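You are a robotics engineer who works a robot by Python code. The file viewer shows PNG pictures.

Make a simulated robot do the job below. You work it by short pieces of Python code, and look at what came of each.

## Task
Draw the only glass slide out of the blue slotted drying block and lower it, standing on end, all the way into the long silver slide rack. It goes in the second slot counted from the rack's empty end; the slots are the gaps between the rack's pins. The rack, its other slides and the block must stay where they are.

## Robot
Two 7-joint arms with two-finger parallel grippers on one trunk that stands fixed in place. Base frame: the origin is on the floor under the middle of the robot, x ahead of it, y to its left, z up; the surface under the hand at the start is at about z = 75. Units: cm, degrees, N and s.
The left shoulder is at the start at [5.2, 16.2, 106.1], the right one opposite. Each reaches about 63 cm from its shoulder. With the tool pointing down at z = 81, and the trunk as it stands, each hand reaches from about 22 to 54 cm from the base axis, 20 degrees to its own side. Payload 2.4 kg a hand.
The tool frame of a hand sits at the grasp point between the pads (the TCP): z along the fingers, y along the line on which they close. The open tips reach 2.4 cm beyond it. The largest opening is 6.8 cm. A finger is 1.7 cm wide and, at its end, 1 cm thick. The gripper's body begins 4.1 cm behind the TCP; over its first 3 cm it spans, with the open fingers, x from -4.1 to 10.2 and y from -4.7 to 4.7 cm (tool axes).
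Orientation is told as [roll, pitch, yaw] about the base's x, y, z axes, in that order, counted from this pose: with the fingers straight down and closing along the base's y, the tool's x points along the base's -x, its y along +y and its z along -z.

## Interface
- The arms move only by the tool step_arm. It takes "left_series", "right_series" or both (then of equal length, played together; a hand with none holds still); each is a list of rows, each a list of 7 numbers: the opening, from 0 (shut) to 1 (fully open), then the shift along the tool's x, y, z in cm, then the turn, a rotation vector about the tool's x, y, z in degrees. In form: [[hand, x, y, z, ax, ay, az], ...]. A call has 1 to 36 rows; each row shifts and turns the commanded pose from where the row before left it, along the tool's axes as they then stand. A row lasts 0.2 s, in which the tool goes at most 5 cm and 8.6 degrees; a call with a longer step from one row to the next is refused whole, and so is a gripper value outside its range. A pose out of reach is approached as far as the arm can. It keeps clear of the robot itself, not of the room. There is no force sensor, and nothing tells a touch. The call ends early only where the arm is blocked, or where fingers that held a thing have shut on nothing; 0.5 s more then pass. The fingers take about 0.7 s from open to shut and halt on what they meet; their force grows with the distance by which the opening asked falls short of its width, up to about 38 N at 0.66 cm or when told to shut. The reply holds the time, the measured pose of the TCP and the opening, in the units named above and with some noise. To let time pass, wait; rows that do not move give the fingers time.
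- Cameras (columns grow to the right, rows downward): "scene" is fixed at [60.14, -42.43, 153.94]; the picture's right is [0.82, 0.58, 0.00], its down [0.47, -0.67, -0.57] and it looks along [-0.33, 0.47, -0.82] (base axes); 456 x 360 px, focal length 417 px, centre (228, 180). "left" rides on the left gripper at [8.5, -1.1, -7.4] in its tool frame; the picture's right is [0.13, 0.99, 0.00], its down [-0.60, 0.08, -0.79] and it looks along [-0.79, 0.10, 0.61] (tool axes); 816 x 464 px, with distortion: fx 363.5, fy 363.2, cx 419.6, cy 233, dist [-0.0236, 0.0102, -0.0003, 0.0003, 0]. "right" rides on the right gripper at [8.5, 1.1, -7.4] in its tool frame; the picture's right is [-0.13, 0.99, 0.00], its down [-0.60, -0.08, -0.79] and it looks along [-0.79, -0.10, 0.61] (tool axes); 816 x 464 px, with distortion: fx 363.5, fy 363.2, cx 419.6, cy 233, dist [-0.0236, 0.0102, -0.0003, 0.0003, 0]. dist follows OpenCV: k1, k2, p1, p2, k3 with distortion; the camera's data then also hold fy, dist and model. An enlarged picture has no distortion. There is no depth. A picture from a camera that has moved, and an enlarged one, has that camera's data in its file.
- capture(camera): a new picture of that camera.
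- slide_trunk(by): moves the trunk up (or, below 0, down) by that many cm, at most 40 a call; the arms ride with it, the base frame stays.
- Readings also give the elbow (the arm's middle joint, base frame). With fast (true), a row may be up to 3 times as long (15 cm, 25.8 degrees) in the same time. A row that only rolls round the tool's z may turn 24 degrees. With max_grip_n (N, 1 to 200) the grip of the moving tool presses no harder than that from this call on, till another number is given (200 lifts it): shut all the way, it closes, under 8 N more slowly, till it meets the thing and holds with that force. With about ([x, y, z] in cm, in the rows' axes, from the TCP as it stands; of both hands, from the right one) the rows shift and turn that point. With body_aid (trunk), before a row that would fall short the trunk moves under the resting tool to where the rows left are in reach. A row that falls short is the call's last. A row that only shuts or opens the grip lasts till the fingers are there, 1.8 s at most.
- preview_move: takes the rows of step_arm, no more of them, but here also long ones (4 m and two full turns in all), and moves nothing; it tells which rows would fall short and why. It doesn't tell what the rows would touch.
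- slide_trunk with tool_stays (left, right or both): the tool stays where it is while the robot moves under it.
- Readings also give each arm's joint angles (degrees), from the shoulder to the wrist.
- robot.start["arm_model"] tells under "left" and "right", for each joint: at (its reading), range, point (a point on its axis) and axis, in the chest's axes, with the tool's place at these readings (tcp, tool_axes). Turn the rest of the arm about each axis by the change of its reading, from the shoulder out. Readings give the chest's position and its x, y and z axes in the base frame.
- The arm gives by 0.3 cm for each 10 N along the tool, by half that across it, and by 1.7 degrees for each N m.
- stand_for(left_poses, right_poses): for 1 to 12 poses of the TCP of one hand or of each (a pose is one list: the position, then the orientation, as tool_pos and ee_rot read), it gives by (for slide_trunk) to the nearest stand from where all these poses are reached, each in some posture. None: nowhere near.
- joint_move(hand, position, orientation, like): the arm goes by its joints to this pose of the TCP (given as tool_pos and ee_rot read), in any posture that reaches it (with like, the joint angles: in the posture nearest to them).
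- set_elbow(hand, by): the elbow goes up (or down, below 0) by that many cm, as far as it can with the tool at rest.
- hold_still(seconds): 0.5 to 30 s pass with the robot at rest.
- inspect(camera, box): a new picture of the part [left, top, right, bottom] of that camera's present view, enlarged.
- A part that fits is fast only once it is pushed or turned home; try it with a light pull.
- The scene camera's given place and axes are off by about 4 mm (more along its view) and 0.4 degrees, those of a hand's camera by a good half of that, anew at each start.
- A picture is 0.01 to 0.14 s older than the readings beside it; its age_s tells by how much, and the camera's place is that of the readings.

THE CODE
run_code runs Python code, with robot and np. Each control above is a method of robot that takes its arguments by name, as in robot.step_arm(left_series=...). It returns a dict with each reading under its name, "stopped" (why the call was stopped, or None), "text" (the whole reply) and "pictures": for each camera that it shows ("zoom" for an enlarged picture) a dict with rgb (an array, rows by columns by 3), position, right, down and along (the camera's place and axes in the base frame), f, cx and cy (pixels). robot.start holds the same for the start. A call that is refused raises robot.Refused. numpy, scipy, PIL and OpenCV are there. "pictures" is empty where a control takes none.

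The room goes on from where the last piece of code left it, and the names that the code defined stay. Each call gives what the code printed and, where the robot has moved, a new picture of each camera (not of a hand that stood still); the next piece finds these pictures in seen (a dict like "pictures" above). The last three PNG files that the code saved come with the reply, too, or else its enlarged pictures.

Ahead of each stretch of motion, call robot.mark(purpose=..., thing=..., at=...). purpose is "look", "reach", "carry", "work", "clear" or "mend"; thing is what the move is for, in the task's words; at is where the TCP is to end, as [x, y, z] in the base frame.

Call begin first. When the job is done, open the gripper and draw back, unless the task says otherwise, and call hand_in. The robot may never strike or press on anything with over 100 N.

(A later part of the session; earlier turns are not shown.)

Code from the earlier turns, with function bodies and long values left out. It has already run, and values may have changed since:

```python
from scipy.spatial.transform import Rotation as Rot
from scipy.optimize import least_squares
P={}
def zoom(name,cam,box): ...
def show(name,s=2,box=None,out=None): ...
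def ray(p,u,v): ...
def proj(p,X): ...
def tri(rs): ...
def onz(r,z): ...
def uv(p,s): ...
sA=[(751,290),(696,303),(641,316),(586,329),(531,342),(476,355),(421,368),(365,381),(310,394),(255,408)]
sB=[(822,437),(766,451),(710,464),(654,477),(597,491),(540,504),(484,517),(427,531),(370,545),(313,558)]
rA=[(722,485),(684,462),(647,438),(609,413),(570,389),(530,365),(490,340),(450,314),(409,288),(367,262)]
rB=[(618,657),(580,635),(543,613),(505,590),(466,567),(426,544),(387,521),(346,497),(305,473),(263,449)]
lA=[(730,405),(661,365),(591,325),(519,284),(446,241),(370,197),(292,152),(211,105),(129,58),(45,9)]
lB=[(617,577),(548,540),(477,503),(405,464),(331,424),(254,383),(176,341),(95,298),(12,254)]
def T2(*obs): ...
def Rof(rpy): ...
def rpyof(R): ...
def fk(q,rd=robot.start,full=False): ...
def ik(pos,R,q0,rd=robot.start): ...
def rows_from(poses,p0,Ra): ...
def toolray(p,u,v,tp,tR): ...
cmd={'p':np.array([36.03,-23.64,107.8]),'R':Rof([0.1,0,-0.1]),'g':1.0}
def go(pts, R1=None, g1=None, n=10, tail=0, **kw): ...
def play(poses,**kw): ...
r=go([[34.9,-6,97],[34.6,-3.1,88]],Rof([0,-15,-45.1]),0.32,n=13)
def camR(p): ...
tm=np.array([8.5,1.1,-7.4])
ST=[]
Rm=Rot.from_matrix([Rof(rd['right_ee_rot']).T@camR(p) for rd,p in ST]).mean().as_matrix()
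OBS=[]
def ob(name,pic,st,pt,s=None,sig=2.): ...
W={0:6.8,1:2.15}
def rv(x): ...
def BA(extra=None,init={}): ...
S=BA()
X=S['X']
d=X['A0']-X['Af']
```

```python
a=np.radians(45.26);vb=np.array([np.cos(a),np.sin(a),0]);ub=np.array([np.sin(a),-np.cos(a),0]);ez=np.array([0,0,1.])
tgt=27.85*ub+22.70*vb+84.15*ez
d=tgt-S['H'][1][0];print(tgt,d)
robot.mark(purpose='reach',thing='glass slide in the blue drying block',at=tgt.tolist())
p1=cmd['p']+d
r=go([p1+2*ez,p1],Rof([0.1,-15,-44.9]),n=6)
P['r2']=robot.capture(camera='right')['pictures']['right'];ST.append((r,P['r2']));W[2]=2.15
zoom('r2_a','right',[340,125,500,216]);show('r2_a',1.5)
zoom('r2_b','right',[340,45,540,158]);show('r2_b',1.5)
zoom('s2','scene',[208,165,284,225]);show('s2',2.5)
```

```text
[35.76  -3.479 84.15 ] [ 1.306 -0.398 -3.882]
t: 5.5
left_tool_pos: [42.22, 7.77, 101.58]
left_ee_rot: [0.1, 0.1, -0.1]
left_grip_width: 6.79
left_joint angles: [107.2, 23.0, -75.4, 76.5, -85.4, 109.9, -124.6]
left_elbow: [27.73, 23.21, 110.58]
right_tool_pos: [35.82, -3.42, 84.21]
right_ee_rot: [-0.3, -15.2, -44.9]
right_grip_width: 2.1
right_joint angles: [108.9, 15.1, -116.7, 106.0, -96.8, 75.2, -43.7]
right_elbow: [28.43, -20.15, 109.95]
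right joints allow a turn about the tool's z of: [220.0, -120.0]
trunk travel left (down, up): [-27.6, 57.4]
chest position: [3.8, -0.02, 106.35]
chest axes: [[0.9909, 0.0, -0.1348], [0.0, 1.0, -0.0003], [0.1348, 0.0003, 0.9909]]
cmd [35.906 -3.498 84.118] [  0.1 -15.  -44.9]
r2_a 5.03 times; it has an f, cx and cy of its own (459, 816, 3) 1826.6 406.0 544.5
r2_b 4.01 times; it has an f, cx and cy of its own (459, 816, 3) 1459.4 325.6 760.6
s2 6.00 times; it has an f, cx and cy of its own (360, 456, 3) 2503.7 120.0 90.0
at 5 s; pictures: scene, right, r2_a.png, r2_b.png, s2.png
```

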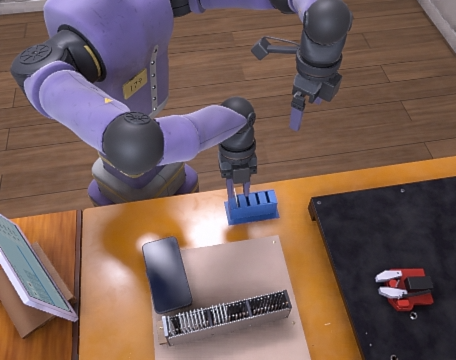

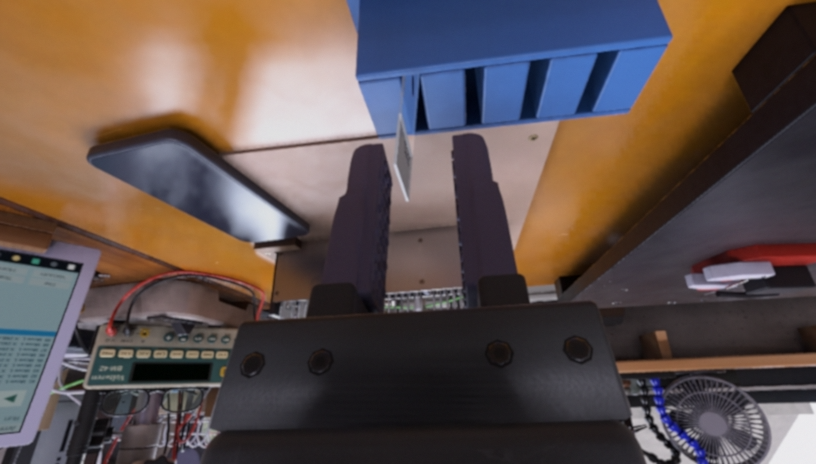

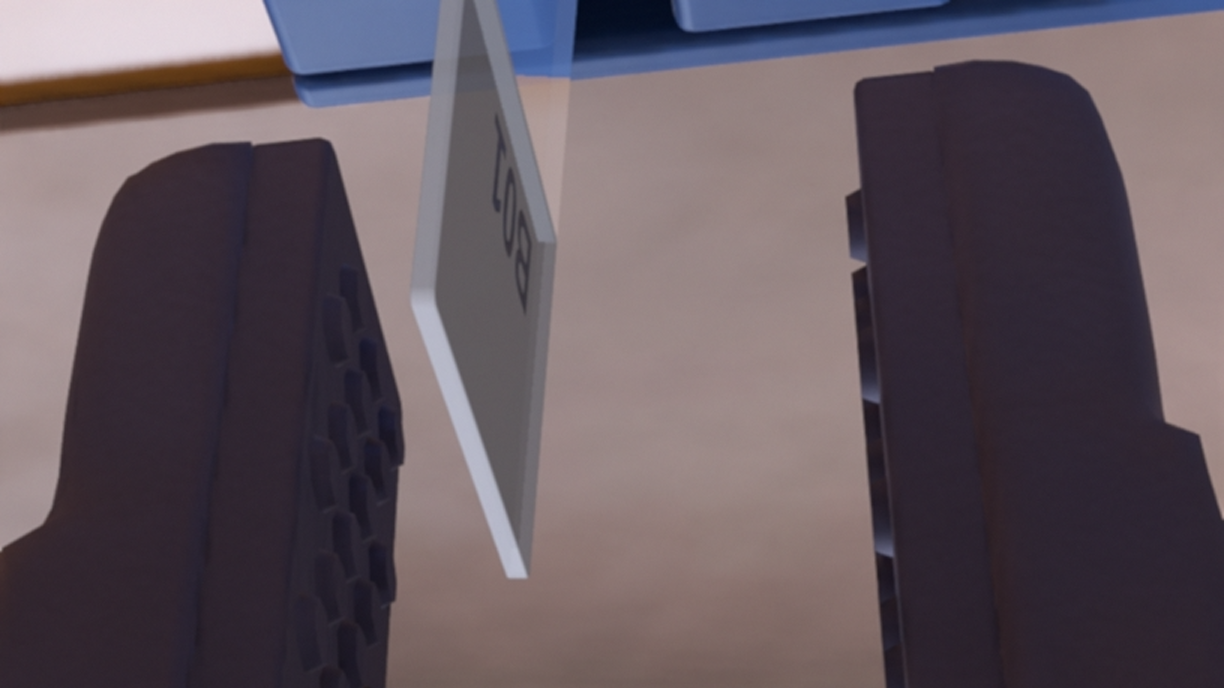

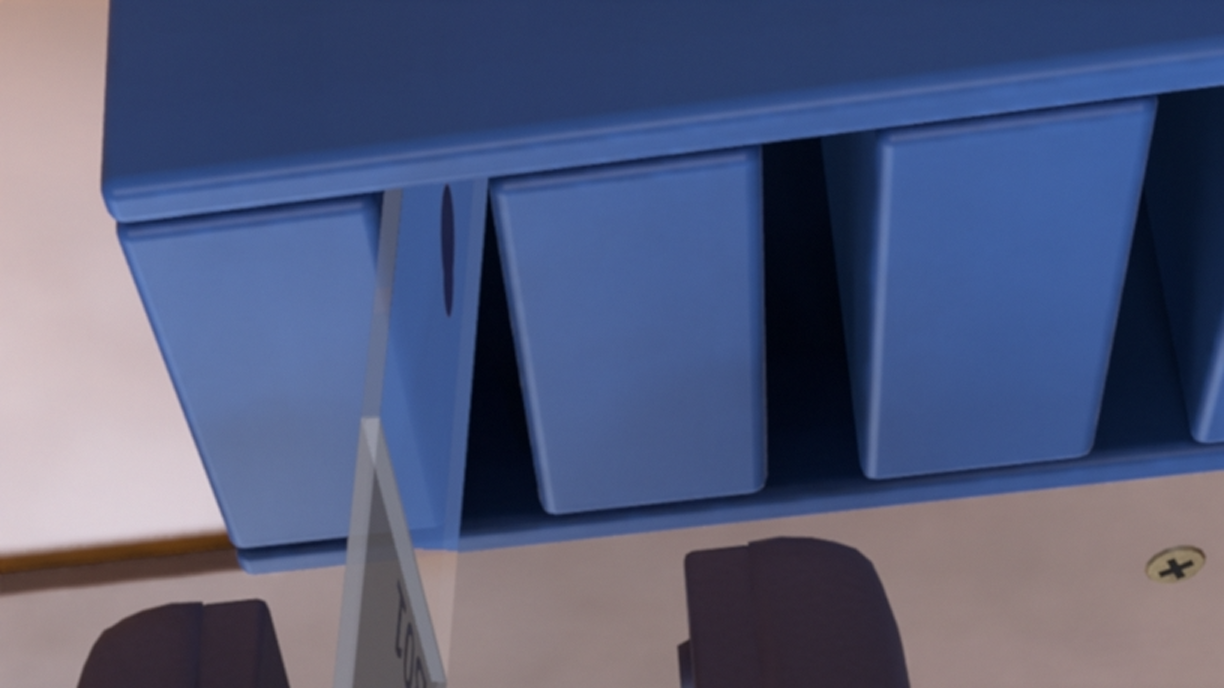

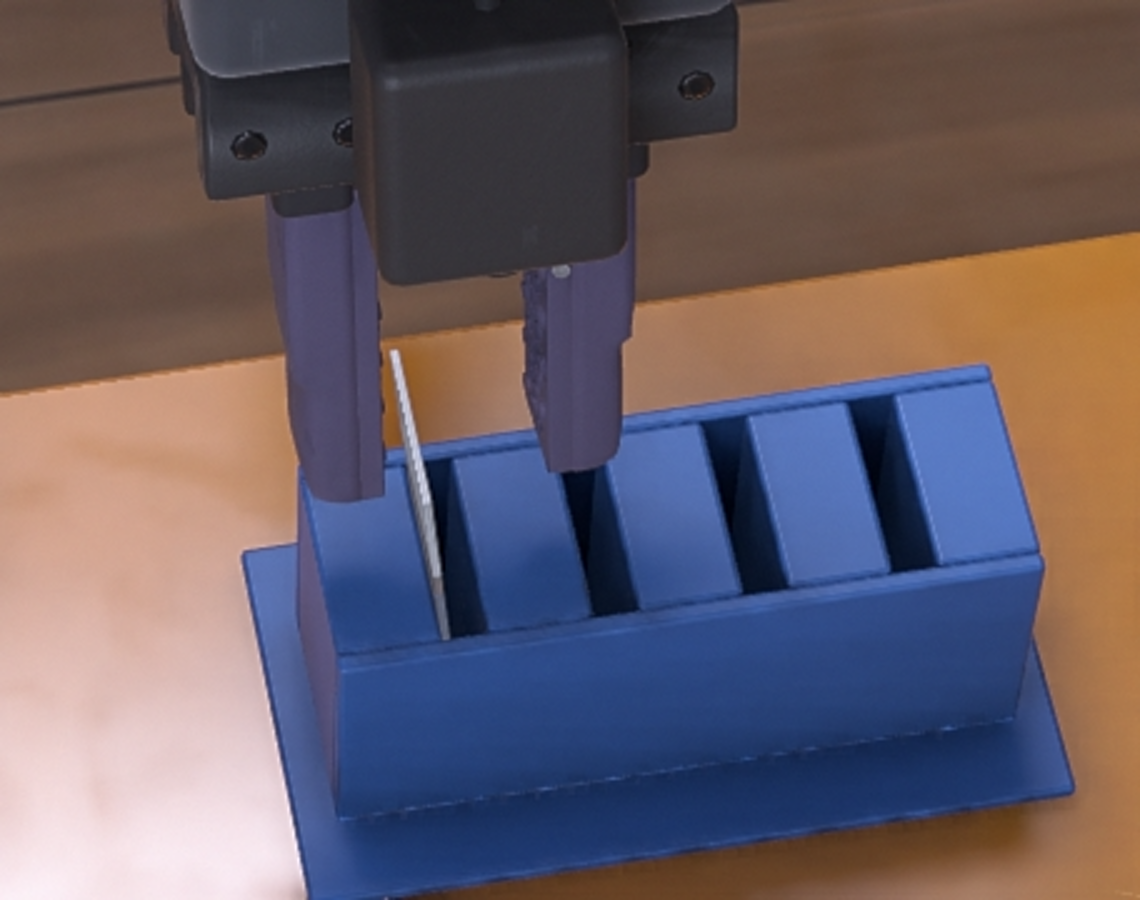

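```python
ob('sn','r2_a',2,(423,298));ob('sf','r2_a',2,(517,578))
for n,b in (('p2nl',(492,192)),('p2nr',(762,158)),('p2fl',(542,516)),('p2fr',(767,490)),('p1fl',(233,550)),('p1nl',(117,236)),('p1nr',(377,204))): ob(n,'r2_b',2,b,sig=6)
ob('bs2','r2_b',2,(1176,566))
ob(('F',-1,-1),'s2',2,(384,495),sig=3);ob(('F',-1,1),'s2',2,(549,473),sig=3)
S=BA();X=S['X'];h=S['H'][2]
B=np.array([ub,vb,ez])
print('tip',B@(h[0]+h[1]@[0,0,2.39]),rpyof(h[1]))
for n in ('sn','sf','p1nr','p2nl','p2fl'): print(n,B@X[n])
```

```text
cost 17.313481077528387 
 [[-0.01  -0.072 -0.151 -0.125 -0.696 -0.034]
 [ 0.192  0.061 -0.121  0.211 -0.094  0.077]
 [-0.386 -0.071  0.281 -0.124 -0.014  0.03 ]] [-0.057 -0.024 -0.016] 
 [[-0.116 -0.002 -0.012  0.064 -0.019  0.072]
 [-0.012 -0.043  0.142  0.006  0.027 -0.063]
 [-0.001 -0.025 -0.024 -0.009 -0.055 -0.048]]
tip [28.496 22.753 81.88 ] [ -0.266 -15.245 -44.957]
sn [27.423 22.087 82.745]
sf [29.877 22.072 82.758]
p1nr [27.254 22.343 79.499]
p2nl [27.257 22.988 79.5  ]
p2fl [30.086 22.965 79.479]
at 5 s; pictures: none, as the robot has not moved
```

```python
robot.mark(purpose='reach',thing='glass slide in the blue drying block',at=h[0].tolist())
r=play([(0.0,cmd['p'],cmd['R'])],max_grip_n=15)
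P['r3']=robot.capture(camera='right')['pictures']['right']
zoom('r3_a','right',[340,125,500,216]);show('r3_a',1.5)
zoom('r3_b','right',[340,45,540,158]);show('r3_b',1.5)
zoom('s3','scene',[208,165,284,225]);show('s3',2.5)
```

```text
t: 6.9
left_tool_pos: [42.2, 7.78, 101.59]
left_ee_rot: [0.1, 0.1, -0.1]
left_grip_width: 6.79
left_joint angles: [107.2, 23.0, -75.4, 76.4, -85.4, 109.9, -124.7]
left_elbow: [27.84, 23.35, 110.7]
right_tool_pos: [35.77, -3.39, 84.25]
right_ee_rot: [-0.1, -15.1, -44.7]
right_grip_width: 0.0
right_joint angles: [109.0, 15.3, -116.6, 106.3, -97.0, 75.1, -43.9]
right_elbow: [28.36, -20.15, 109.74]
right joints allow a turn about the tool's z of: [220.0, -120.0]
trunk travel left (down, up): [-27.6, 57.4]
chest position: [3.77, -0.02, 106.35]
chest axes: [[0.9909, 0.0, -0.1345], [0.0, 1.0, -0.0004], [0.1345, 0.0004, 0.9909]]
cmd [35.906 -3.498 84.118] [  0.1 -15.  -44.9]
r3_a 5.03 times; it has an f, cx and cy of its own (459, 816, 3) 1826.6 406.0 544.5
r3_b 4.01 times; it has an f, cx and cy of its own (459, 816, 3) 1459.4 325.6 760.6
s3 6.00 times; it has an f, cx and cy of its own (360, 456, 3) 2503.7 120.0 90.0
at 7 s; pictures: scene, right, r3_a.png, r3_b.png, s3.png
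```

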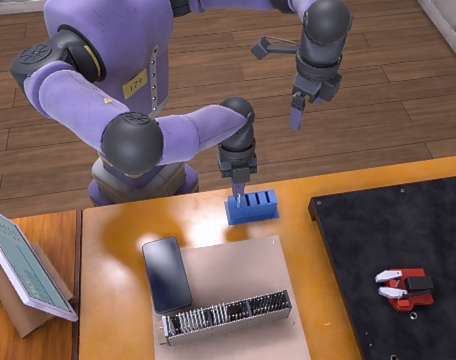

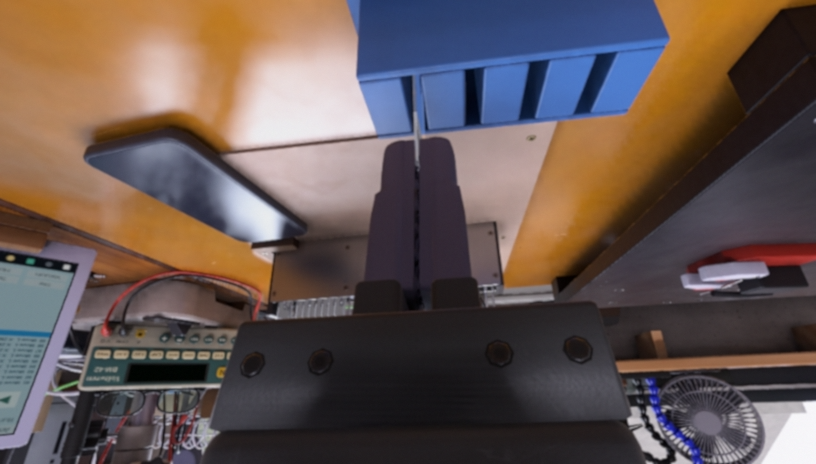

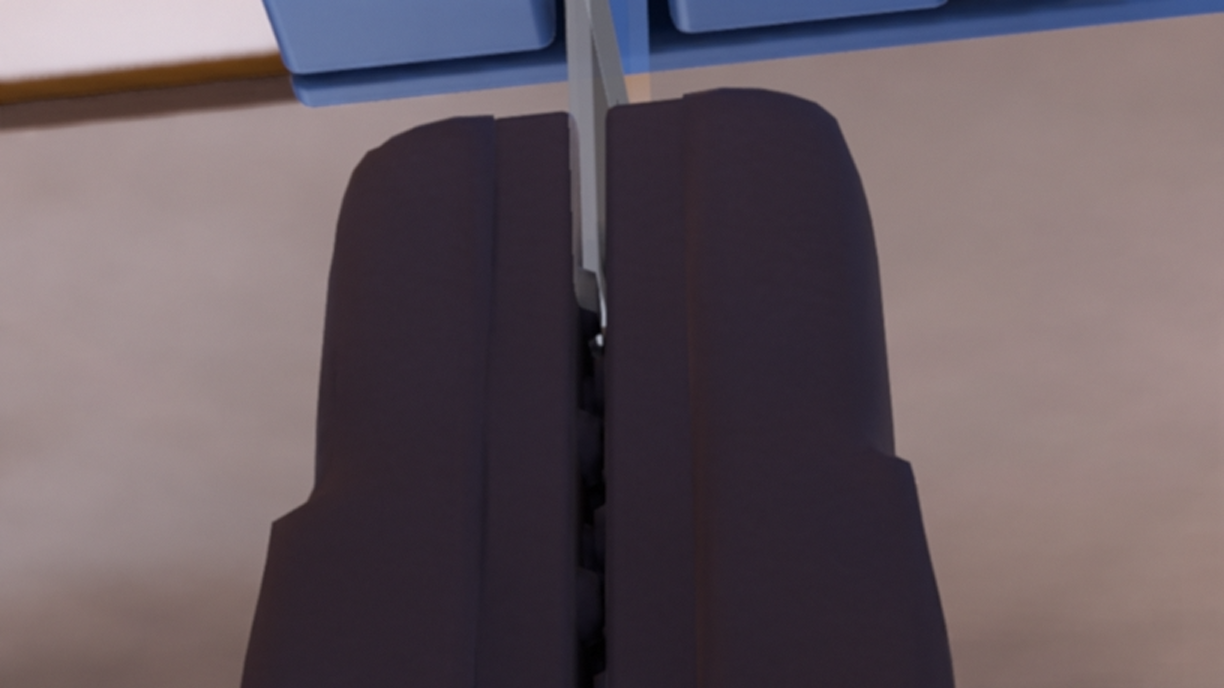

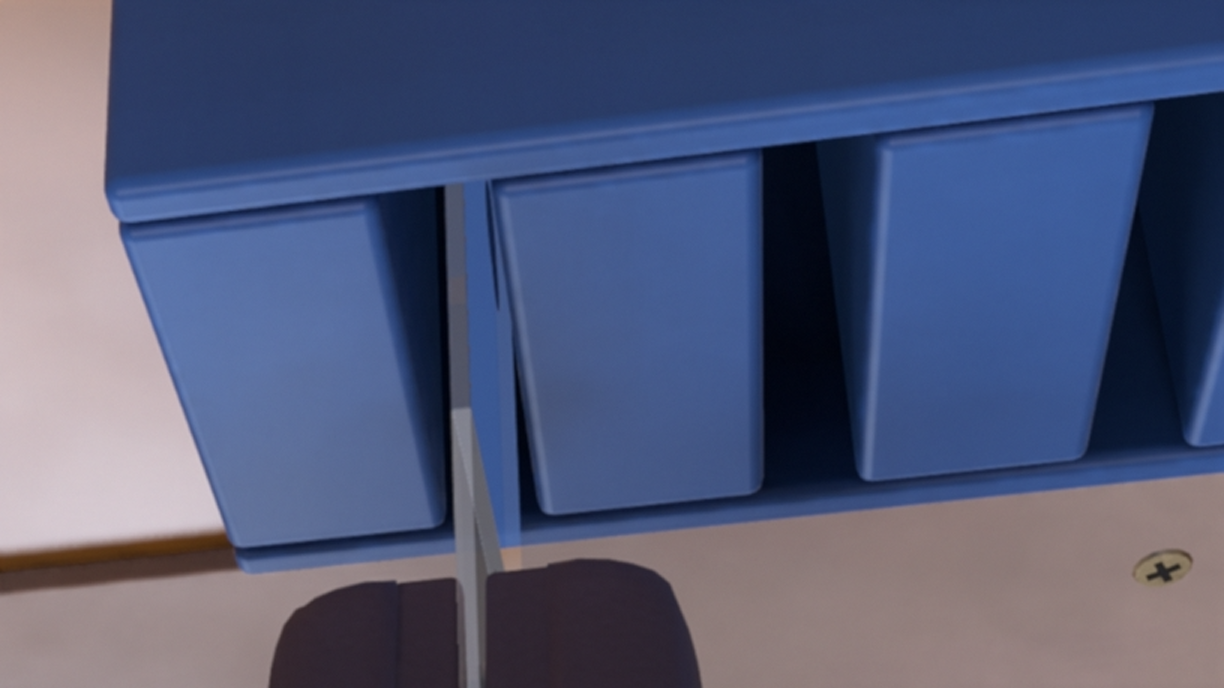

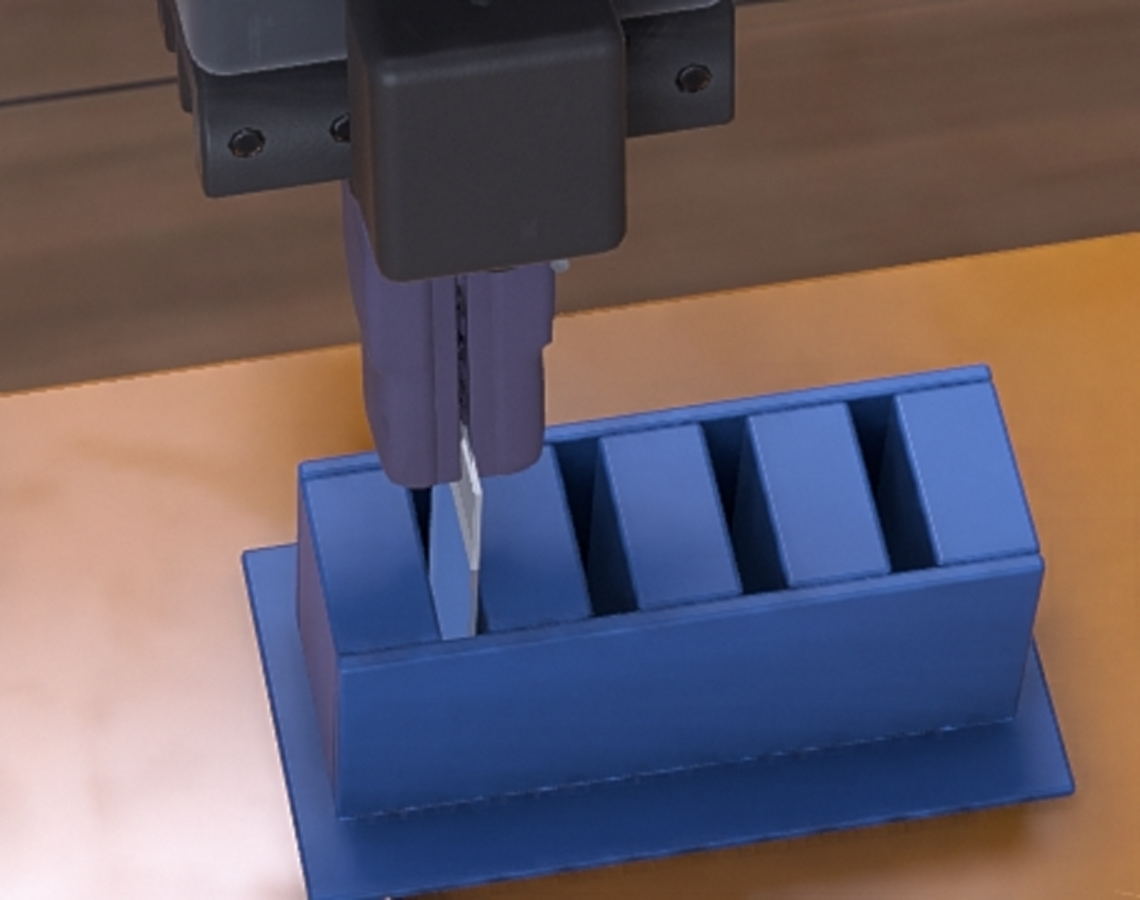

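```python
p1=cmd['p']+6.2*ez-0.03*vb
robot.mark(purpose='carry',thing='glass slide',at=p1.tolist())
r=go([p1],n=8)
P['r4']=robot.capture(camera='right')['pictures']['right'];r4=r
zoom('r4_a','right',[340,100,500,191]);show('r4_a',1.5)
zoom('r4_b','right',[340,0,540,113]);show('r4_b',1.5)
zoom('s4','scene',[204,153,280,213]);show('s4',2.5)
```

```text
t: 8.7
left_tool_pos: [42.23, 7.76, 101.58]
left_ee_rot: [0.1, 0.1, -0.1]
left_grip_width: 6.79
left_joint angles: [107.2, 23.0, -75.4, 76.4, -85.4, 109.9, -124.7]
left_elbow: [27.84, 23.35, 110.7]
right_tool_pos: [35.77, -3.4, 90.39]
right_ee_rot: [-0.1, -15.1, -44.7]
right_grip_width: 0.0
right_joint angles: [116.7, 17.8, -110.1, 108.3, -88.1, 81.5, -47.6]
right_elbow: [27.85, -21.34, 113.07]
right joints allow a turn about the tool's z of: [220.0, -120.0]
trunk travel left (down, up): [-27.6, 57.4]
chest position: [3.79, -0.03, 106.35]
chest axes: [[0.9909, 0.0, -0.1347], [0.0, 1.0, -0.0003], [0.1347, 0.0003, 0.9909]]
cmd [35.885 -3.519 90.318] [  0.1 -15.  -44.9]
r4_a 5.01 times; it has an f, cx and cy of its own (459, 816, 3) 1821.6 406.0 669.5
r4_b 3.99 times; it has an f, cx and cy of its own (459, 816, 3) 1452.0 325.8 939.7
s4 6.00 times; it has an f, cx and cy of its own (360, 456, 3) 2503.7 144.0 162.0
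at 9 s; pictures: scene, right, r4_a.png, r4_b.png, s4.png
```

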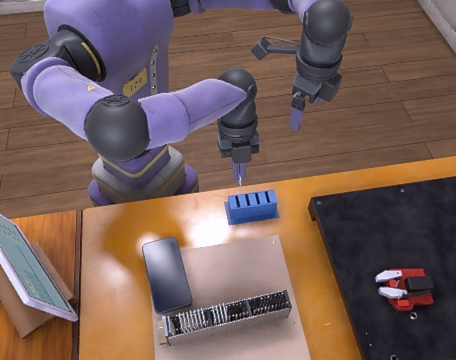

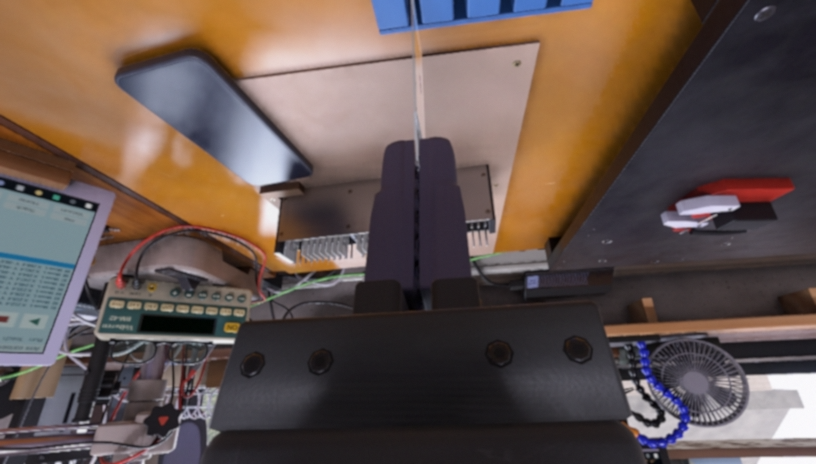

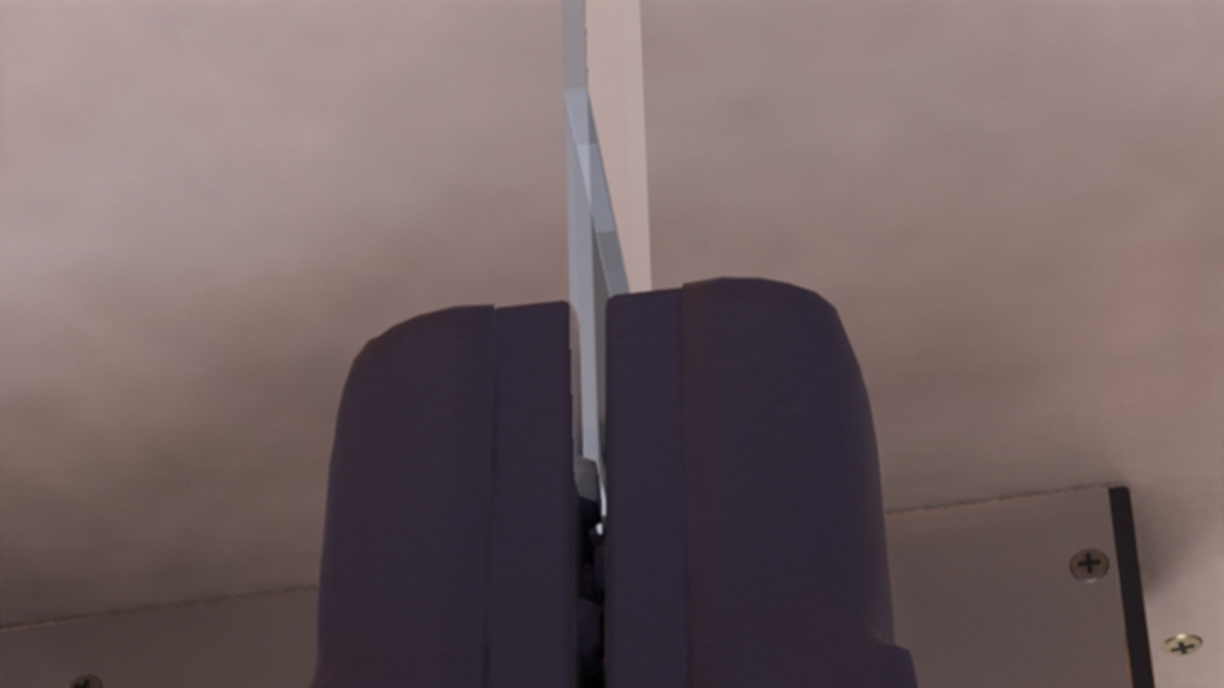

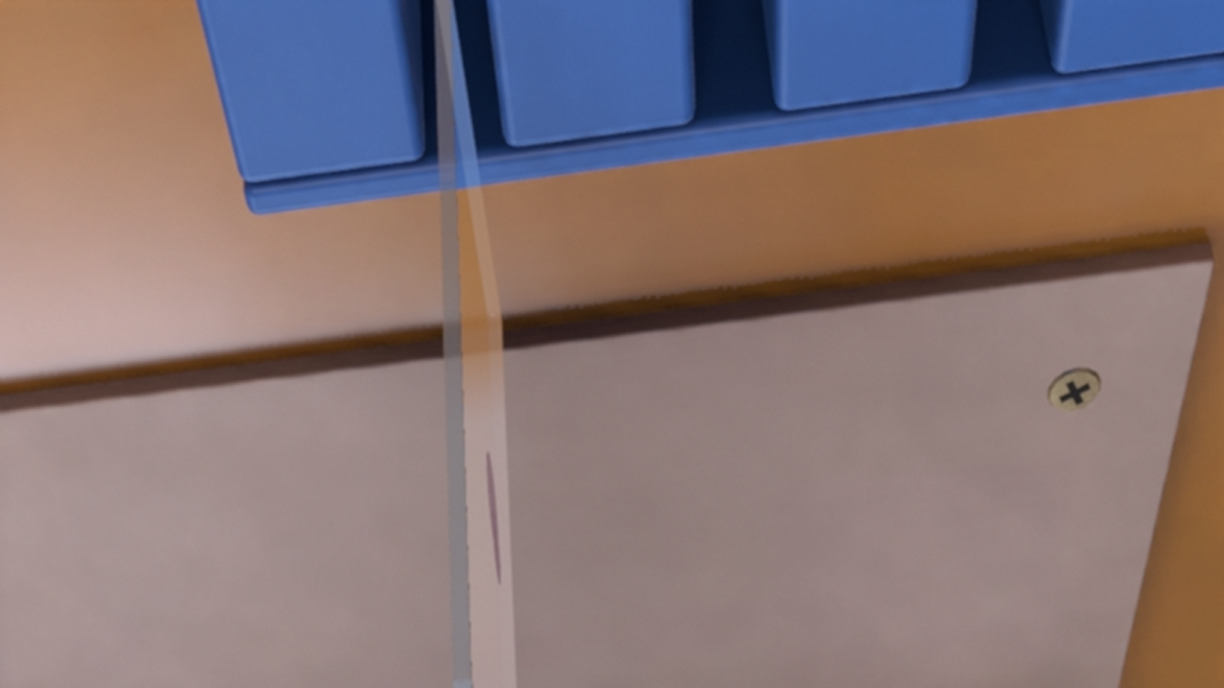

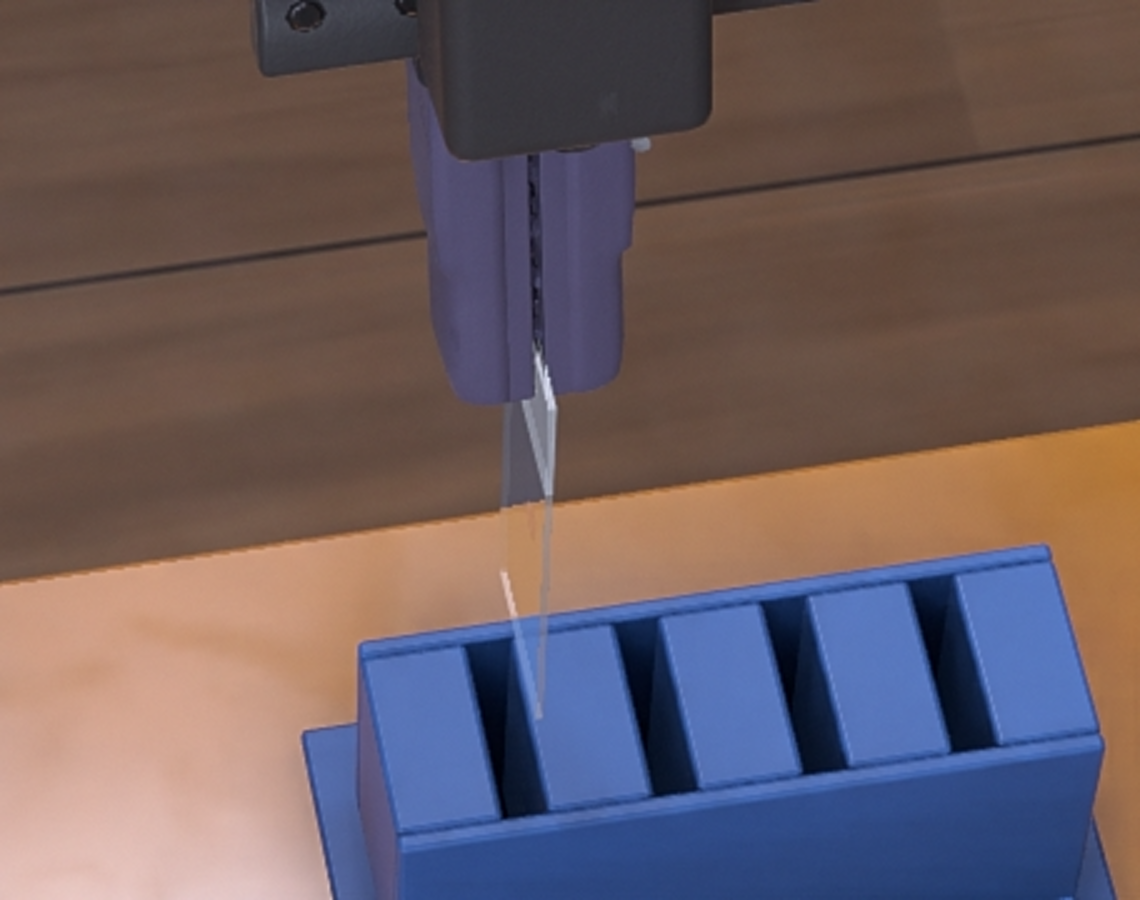

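```python
ST.append((r4,P['r4']));W[3]=0.0
for n,b in (('p2fl',(505,148)),('p2fr',(695,122)),('p1fl',(242,184))): ob(n,'r4_b',3,b,sig=5)
ob('bs2','r4_b',3,(1074,390));ob('bc','r4_b',3,(1214,260));ob('le','r4_a',3,(1089,565));ob('bs1','r4_a',3,(1182,645))
ob(('F',-1,-1),'s4',3,(534,397),sig=3)
ob('Tfb','r4_b',3,(494,316));ob('Tfb','s4',3,(539,718))
S=BA();X=S['X'];h=S['H'][3];print(h[0],rpyof(h[1]),X['Tfb'])
def cam(pic,st): return S['C'][st] if pic[0]=='r' else S[pic[0]]
def pj(pic,st,Xw,s=None):
    s=s or (2.5 if pic[0]=='s' else 1.5);c=cam(pic,st);y=c[1].T@(Xw-c[0]);p=P[pic]
    return (np.array([p['cx']+p['f']*y[0]/y[2],p['cy']+p['f']*y[1]/y[2]])+.5)*s-.5
def fit_slide(obs,st,c0,B):
    def pts(x):
        R=rv(x[3:6])@B.T;w,L,l=x[6:9]
        return {n:x[:3]+R@np.array(q) for n,q in dict(nt=(-w/2,0,0),ft=(w/2,0,0),nb=(-w/2,0,-L),fb=(w/2,0,-L),nl=(-w/2,0,-l),fl=(w/2,0,-l)).items()}
    def f(x):
        Q=pts(x);return np.r_[np.ravel([(pj(pic,st,Q[n])-p)/2 for n,pic,p in obs]),(x[6:9]-[2.5,7.5,1.9])/[.05,.1,.2]]
    s=least_squares(f,np.r_[c0,0,0,0,2.5,7.5,1.9]);print('fit',s.x,s.fun.round(1));return pts(s.x)
Q=fit_slide([('fb','r4_b',(494,316)),('fb','s4',(539,718)),('nb','s4',(504,572)),('nt','r4_a',(589,459)),('ft','s4',(554,405)),('nl','r4_a',(577,93)),('fl','s4',(551,493))],3,h[0]-1.5*ez+ub,B)
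for n,q in Q.items(): print(n,B@q,h[1].T@(q-h[0]))
print('tip',B@(h[0]+h[1]@[0,0,2.39]),pj('r4_b',3,Q['nb']))
QT={n:h[1].T@(q-h[0]) for n,q in Q.items()}
d=X['A0']-X['Af']+X['B0']-X['Bf'];a=np.arctan2(d[1],d[0]);vr=np.array([np.cos(a),np.sin(a),0]);ur=np.array([np.sin(a),-np.cos(a),0]);BR=np.array([ur,vr,ez])
slot=(X['A1']+X['A2']+X['B1']+X['B2'])/4;print(np.degrees(a),slot,X['A1'],X['B1'],X['S1'],BR@(X['S1']-slot))
```

```text
cost 20.785762497213792 
 [[ 0.019 -0.108 -0.163 -0.106 -0.659 -0.053]
 [ 0.21   0.047 -0.123  0.207 -0.073  0.057]
 [-0.378 -0.075  0.276 -0.148 -0.029  0.02 ]] [-0.056 -0.023 -0.018] 
 [[-0.12  -0.011 -0.018  0.046 -0.007  0.053]
 [-0.021 -0.044  0.143 -0.008  0.039 -0.081]
 [-0.009 -0.026 -0.023 -0.015 -0.044 -0.06 ]
 [-0.034  0.003  0.068  0.02  -0.068  0.184]]
[35.736 -3.397 90.458] [ -0.036 -15.134 -44.532] [0.354 0.075 9.11 ]
fit [36.297 -3.931 88.978 -0.089 -0.558  0.845  2.443  7.437  1.871] [ 0.1  0.1  0.2  1.  -0.6 -0.5 -0.1  0.3  0.1  1.   0.3 -0.3 -0.4 -1.4
 -1.1 -0.6 -0.1]
nt [27.328 22.739 88.968] [0.82  0.    1.321]
ft [29.771 22.775 88.988] [-1.544  0.028  1.94 ]
nb [27.387 22.782 81.532] [2.704 0.048 8.516]
fb [29.83  22.818 81.551] [0.341 0.075 9.134]
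nl [27.343 22.75  87.098] [1.294 0.012 3.131]
fl [29.786 22.786 87.117] [-1.07  0.04  3.75]
tip [28.399 22.742 88.151] [442.851  -6.276]
48.653668975152875 [ 54.3   -17.699  82.275] [ 53.723 -16.765  81.676] [ 55.3   -18.156  82.865] [ 45.591 -25.483  82.902] [ -1.396 -11.597   0.627]
at 9 s; pictures: none, as the robot has not moved
```

```python
def slide_frame(QT):
    eu=QT['ft']-QT['nt'];eu/=np.linalg.norm(eu);e3=QT['nt']-QT['nb'];e3/=np.linalg.norm(e3)
    return np.array([eu,np.cross(e3,eu),e3]).T,(QT['nb']+QT['fb'])/2
Fs,bot=slide_frame(QT)
Rd=BR.T@Fs.T;print(rpyof(Rd))
bd=slot-0.05*ur;bd[2]=83.95
pd=bd-Rd@bot;print(pd)
p1=cmd['p']+(pd-h[0]);R1=Rd@h[1].T@cmd['R'];print(p1,rpyof(R1))
print(robot.preview_move(right_series=rows_from([(0,p1,R1),(0,p1-8.6*ez,R1)],cmd['p'],cmd['R']))['text'])
robot.mark(purpose='carry',thing='glass slide',at=pd.tolist())
r=go([cmd['p']+4*ez+2*ub,p1+2.5*ez-3*ur,p1],R1,n=15)
P['r5']=robot.capture(camera='right')['pictures']['right'];r5=r
zoom('r5_b','right',[330,0,490,91]);show('r5_b',1.5)
zoom('s5','scene',[240,265,316,325]);show('s5',2.5)
zoom('l5','left',[30,70,230,183]);show('l5',1.5)
```

```text
[ -0.379 -14.676 -41.896]
[ 53.692 -17.159  92.873]
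[ 53.842 -17.28   92.733] [ -0.245 -14.544 -42.263]
every row is in reach
t: 12.5
left_tool_pos: [42.31, 7.78, 101.44]
left_ee_rot: [0.1, 0.1, -0.1]
left_grip_width: 6.79
left_joint angles: [107.2, 23.1, -75.3, 76.7, -85.4, 109.9, -124.5]
left_elbow: [27.8, 23.43, 110.75]
right_tool_pos: [54.05, -17.06, 92.95]
right_ee_rot: [-0.7, -14.6, -42.0]
right_grip_width: 0.0
right_joint angles: [106.8, 14.2, -108.0, 36.7, -85.6, 81.7, -115.9]
right_elbow: [28.92, -19.52, 109.4]
right joints allow a turn about the tool's z of: [290.0, -50.0]
trunk travel left (down, up): [-27.6, 57.4]
chest position: [3.89, 0.02, 106.32]
chest axes: [[0.9908, 0.0, -0.1354], [0.0, 1.0, 0.0002], [0.1354, -0.0002, 0.9908]]
cmd [ 53.842 -17.28   92.733] [ -0.245 -14.544 -42.263]
r5_b 4.96 times; it has an f, cx and cy of its own (459, 816, 3) 1801.8 456.1 1165.7
s5 6.00 times; it has an f, cx and cy of its own (360, 456, 3) 2503.7 -72.0 -510.0
l5 3.99 times; it has an f, cx and cy of its own (459, 816, 3) 1449.9 1577.0 659.3
at 13 s; pictures: scene, right, r5_b.png, s5.png, l5.png
```

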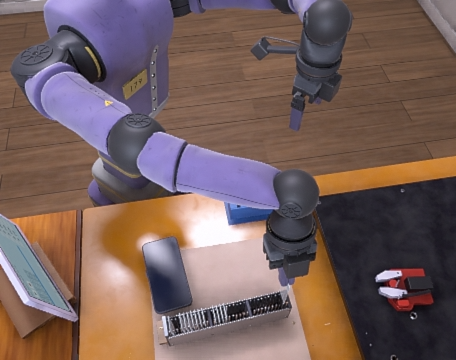

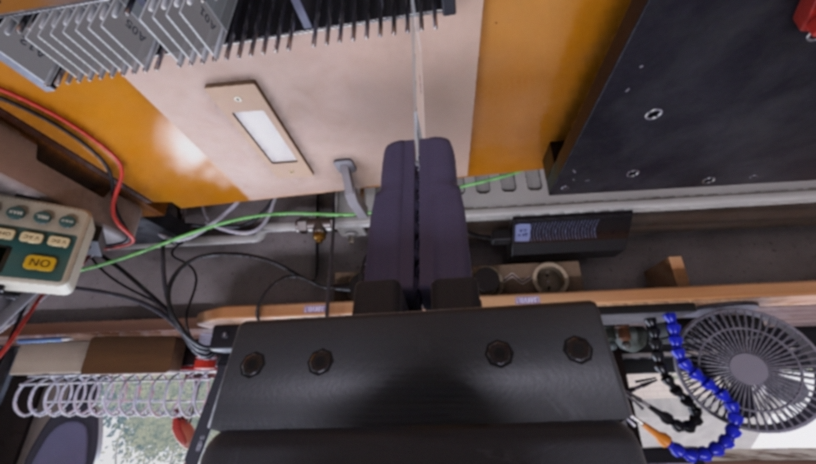

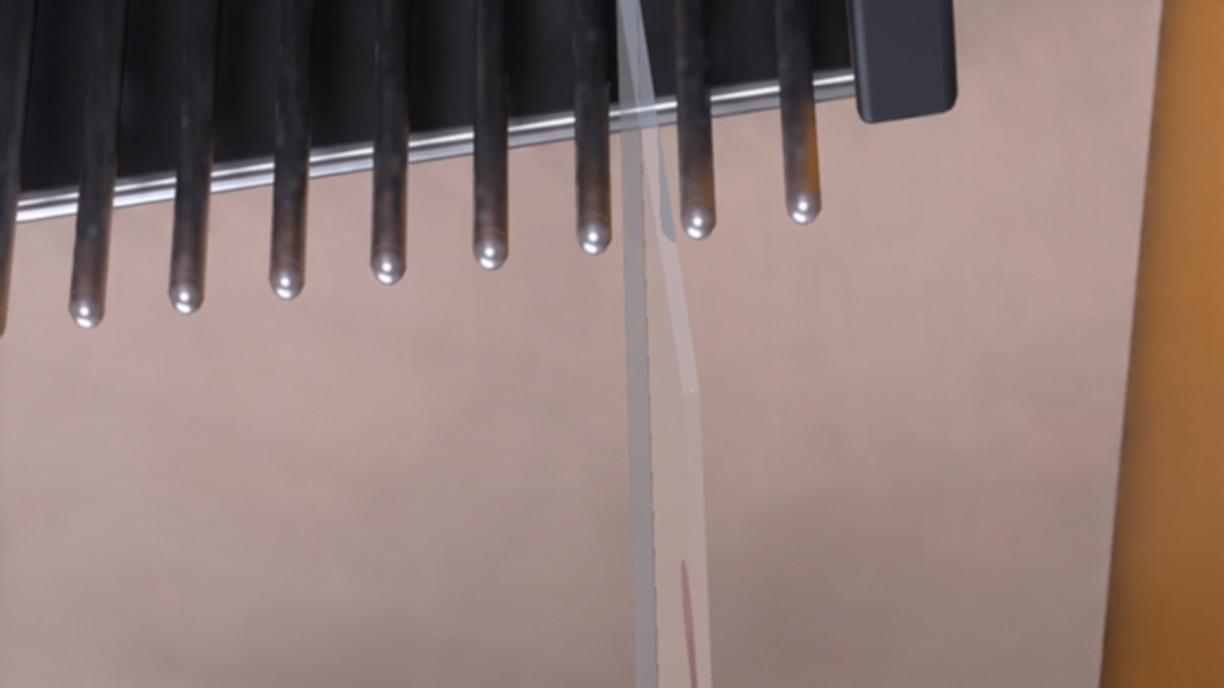

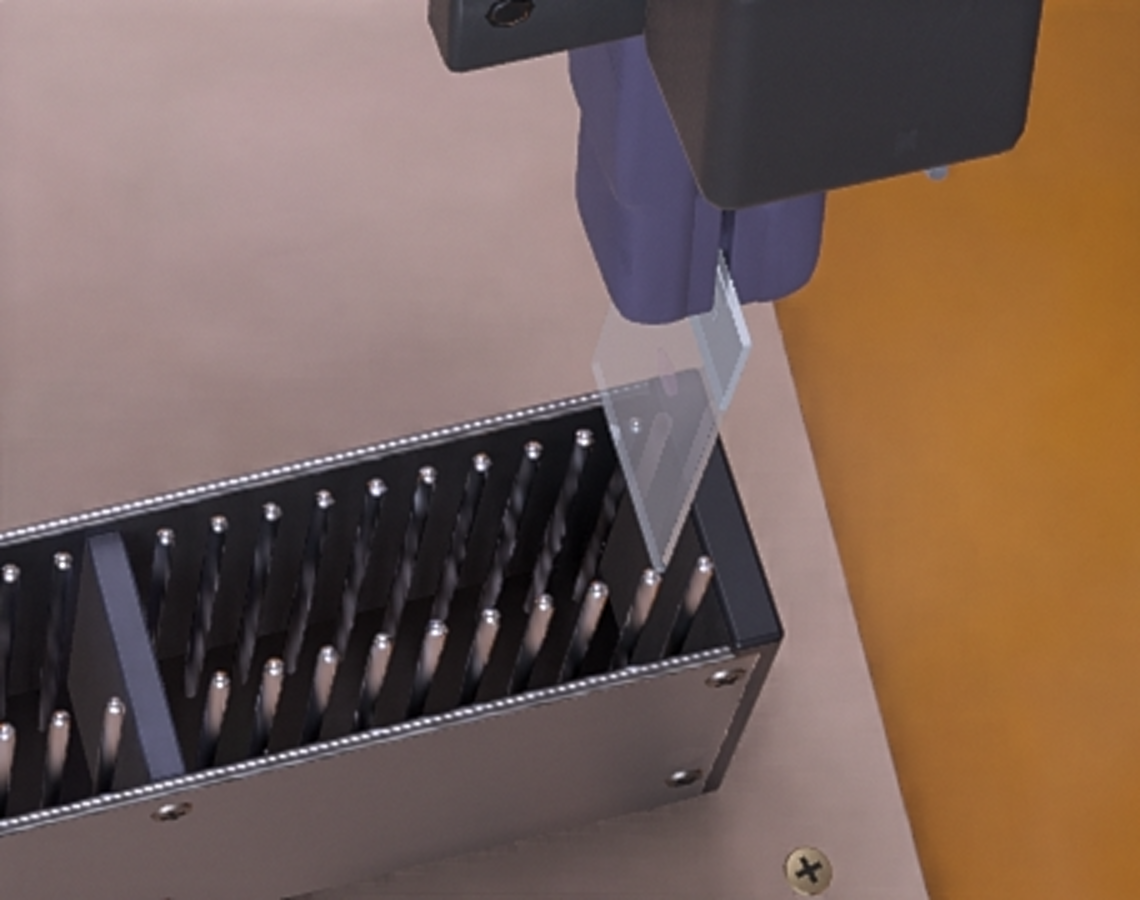

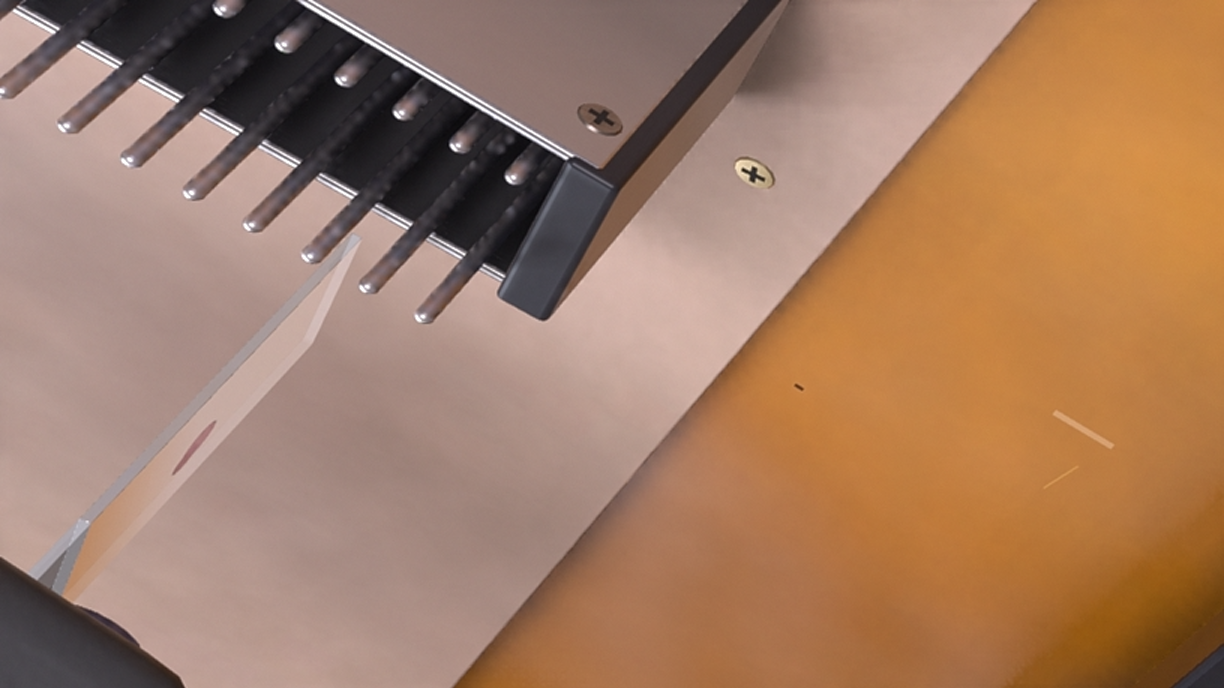

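```python
ST.append((r5,P['r5']));W[4]=0.0
for n,b in (('B0',(803,206)),('B1',(698,221)),('B2',(594,236)),('B3',(491,251)),('B5',(287,281)),('Tfb',(691,391))): ob(n,'r5_b',4,b)
ob('Tfb','s5',4,(660,570));ob(('F',-1,-1),'s5',4,(715,312),sig=3)
S=BA();X=S['X'];h=S['H'][4];print(h[0],rpyof(h[1]),X['Tfb'])
slot=(X['A1']+X['A2']+X['B1']+X['B2'])/4;slot[2]=0
CAM={}
def cam(pic,st): return CAM[pic] if pic in CAM else (S['C'][st] if pic[0]=='r' else S[pic[0]])
def resect(pic,obs,c0,sp=.15,sr=.15):
    def f(x):
        CAM[pic]=(c0[0]+x[:3],rv(x[3:])@c0[1]);return np.r_[np.ravel([(pj(pic,0,X[n])-p)/1.5 for n,p in obs]),x[:3]/sp,x[3:]/sr]
    s=least_squares(f,np.zeros(6));f(s.x);print(pic,s.x,np.abs(s.fun).max())
resect('l5',[('A0',(515,176)),('A1',(460,143)),('A2',(403,111)),('A3',(345,77)),('B0',(424,315)),('B1',(369,285)),('B2',(312,255)),('B3',(253,224)),('B5',(130,159)),('ue',(600,119)),('bs1',(754,173))],S['l'])
print([pj('s5',4,X[n]) for n in ('B0','B1','B2','A1','A2')])
Q=fit_slide([('fb','r5_b',(691,391)),('fb','s5',(660,570)),('nb','s5',(597,364)),('ft','s5',(746,346)),('fl','s5',(727,408)),('nb','l5',(355,238)),('fb','l5',(309,343)),('nl','l5',(83,521)),('nt','r4_a',(589,459)),('nl','r4_a',(577,93))],4,h[0]-1.5*ez+ur,BR)
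for n,q in Q.items(): print(n,BR@(q-slot),h[1].T@(q-h[0]))
for n in ('A1','A2','B1','B2','S1','S4'): print(n,BR@(X[n]-slot))
print('tip',BR@(h[0]+h[1]@[0,0,2.39]-slot))
def wray(pic,st,pt,s=None):
    s=s or (2.5 if pic[0]=='s' else 1.5);u,v=uv(pt,s);c=cam(pic,st);p=P[pic];d=c[1]@[(u-p['cx'])/p['f'],(v-p['cy'])/p['f'],1];return c[0],d/np.linalg.norm(d)
e=tri([wray('s_end',0,(815,230)),wray('r_end',0,(806,474)),wray('l_end',0,(855,417))])[0];print('end near outer',BR@(e-slot))
for pt in [(760,243),(760,256),(840,521),(840,534)]: print(pt,BR@(onz(wray('s_end',0,pt),e[2]-.1)-slot))
```

```text
cost 24.55763773055949 
 [[ 0.012 -0.105 -0.148 -0.117 -0.655 -0.068]
 [ 0.218  0.024 -0.104  0.224 -0.068  0.047]
 [-0.369 -0.07   0.272 -0.134 -0.042  0.037]] [-0.055 -0.02  -0.016] 
 [[-0.125 -0.008 -0.012  0.038 -0.012  0.05 ]
 [-0.023 -0.046  0.151 -0.013  0.037 -0.081]
 [-0.011 -0.029 -0.016 -0.02  -0.048 -0.065]
 [-0.032 -0.003  0.069  0.012 -0.075  0.184]
 [-0.08  -0.03  -0.058  0.025 -0.107  0.044]]
[ 53.97  -17.09   92.892] [ -0.607 -14.662 -41.979] [0.364 0.076 9.098]
l5 [ 0.048  0.011 -0.063  0.069  0.012 -0.008] 0.6065053083552812
[array([704.187, 565.674]), array([650.929, 578.936]), array([597.687, 590.94 ]), array([584.62 , 438.281]), array([532.713, 450.266])]
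fit [ 54.547 -17.626  91.373   0.229   0.395  -0.168   2.436   7.351   1.854] [ 0.3  0.8  0.3 -0.1 -0.4 -0.1  1.3  0.3 -1.1 -0.6  1.  -1.2 -0.5 -1.2
  2.1  0.1 -0.9  0.1 -0.1  0.6 -1.3 -1.5 -0.2]
nt [-1.085  0.233 91.383] [ 0.798 -0.008  1.351]
ft [ 1.351  0.226 91.364] [-1.553  0.018  1.986]
nb [-1.142  0.222 84.032] [2.714 0.055 8.448]
fb [ 1.294  0.215 84.013] [0.363 0.081 9.083]
nl [-1.099  0.23  89.529] [1.281 0.008 3.141]
fl [ 1.337  0.223 89.51 ] [-1.07   0.034  3.776]
A1 [-1.049  0.32  81.694]
A2 [-1.051 -0.318 81.698]
B1 [ 1.053  0.317 82.884]
B2 [ 1.047 -0.319 82.894]
S1 [ -1.399 -11.594  82.919]
S4 [-1.409 -9.686 82.903]
tip [-0.05   0.219 90.58 ]
end near outer [-1.629  1.917 81.419]
(760, 243) [-1.66   1.313 81.319]
(760, 256) [-1.516  1.267 81.319]
(840, 521) [ 1.544  1.212 81.319]
(840, 534) [ 1.681  1.167 81.319]
at 13 s; pictures: none, as the robot has not moved
```

```python
QT={n:h[1].T@(q-h[0]) for n,q in Q.items()};Fs,bot=slide_frame(QT)
Rd=BR.T@Fs.T;bd=slot-0.06*ur+83.25*ez;pd=bd-Rd@bot
p1=cmd['p']+(pd-h[0]);R1=Rd@h[1].T@cmd['R'];print(BR@(pd-h[0]),rpyof(Rd))
robot.mark(purpose='carry',thing='glass slide',at=pd.tolist())
r=go([p1],R1,n=4)
P['r6']=robot.capture(camera='right')['pictures']['right'];r6=r
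zoom('r6_b','right',[330,0,490,91]);show('r6_b',1.5)
zoom('s6','scene',[240,265,316,325]);show('s6',2.5)
zoom('l6','left',[30,70,230,183]);show('l6',1.5)
```

```text
[-0.205 -0.234 -0.779] [ -0.51  -15.109 -41.836]
t: 14.3
left_tool_pos: [42.31, 7.77, 101.45]
left_ee_rot: [0.1, 0.1, -0.1]
left_grip_width: 6.79
left_joint angles: [107.2, 23.1, -75.3, 76.7, -85.4, 109.9, -124.5]
left_elbow: [27.8, 23.43, 110.75]
right_tool_pos: [53.43, -17.15, 91.97]
right_ee_rot: [-0.3, -15.3, -42.1]
right_grip_width: 0.0
right_joint angles: [107.2, 18.2, -108.8, 45.8, -87.0, 79.7, -110.5]
right_elbow: [28.44, -21.23, 109.2]
right joints allow a turn about the tool's z of: [280.0, -60.0]
trunk travel left (down, up): [-27.6, 57.4]
chest position: [3.89, 0.01, 106.32]
chest axes: [[0.9908, 0.0, -0.1354], [0.0, 1.0, 0.0003], [0.1354, -0.0003, 0.9908]]
cmd [ 53.533 -17.321  91.954] [ -0.146 -14.99  -42.121]
r6_b 4.96 times; it has an f, cx and cy of its own (459, 816, 3) 1801.8 456.1 1165.7
s6 6.00 times; it has an f, cx and cy of its own (360, 456, 3) 2503.7 -72.0 -510.0
l6 3.99 times; it has an f, cx and cy of its own (459, 816, 3) 1449.9 1577.0 659.3
at 14 s; pictures: scene, right, r6_b.png, s6.png, l6.png
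```

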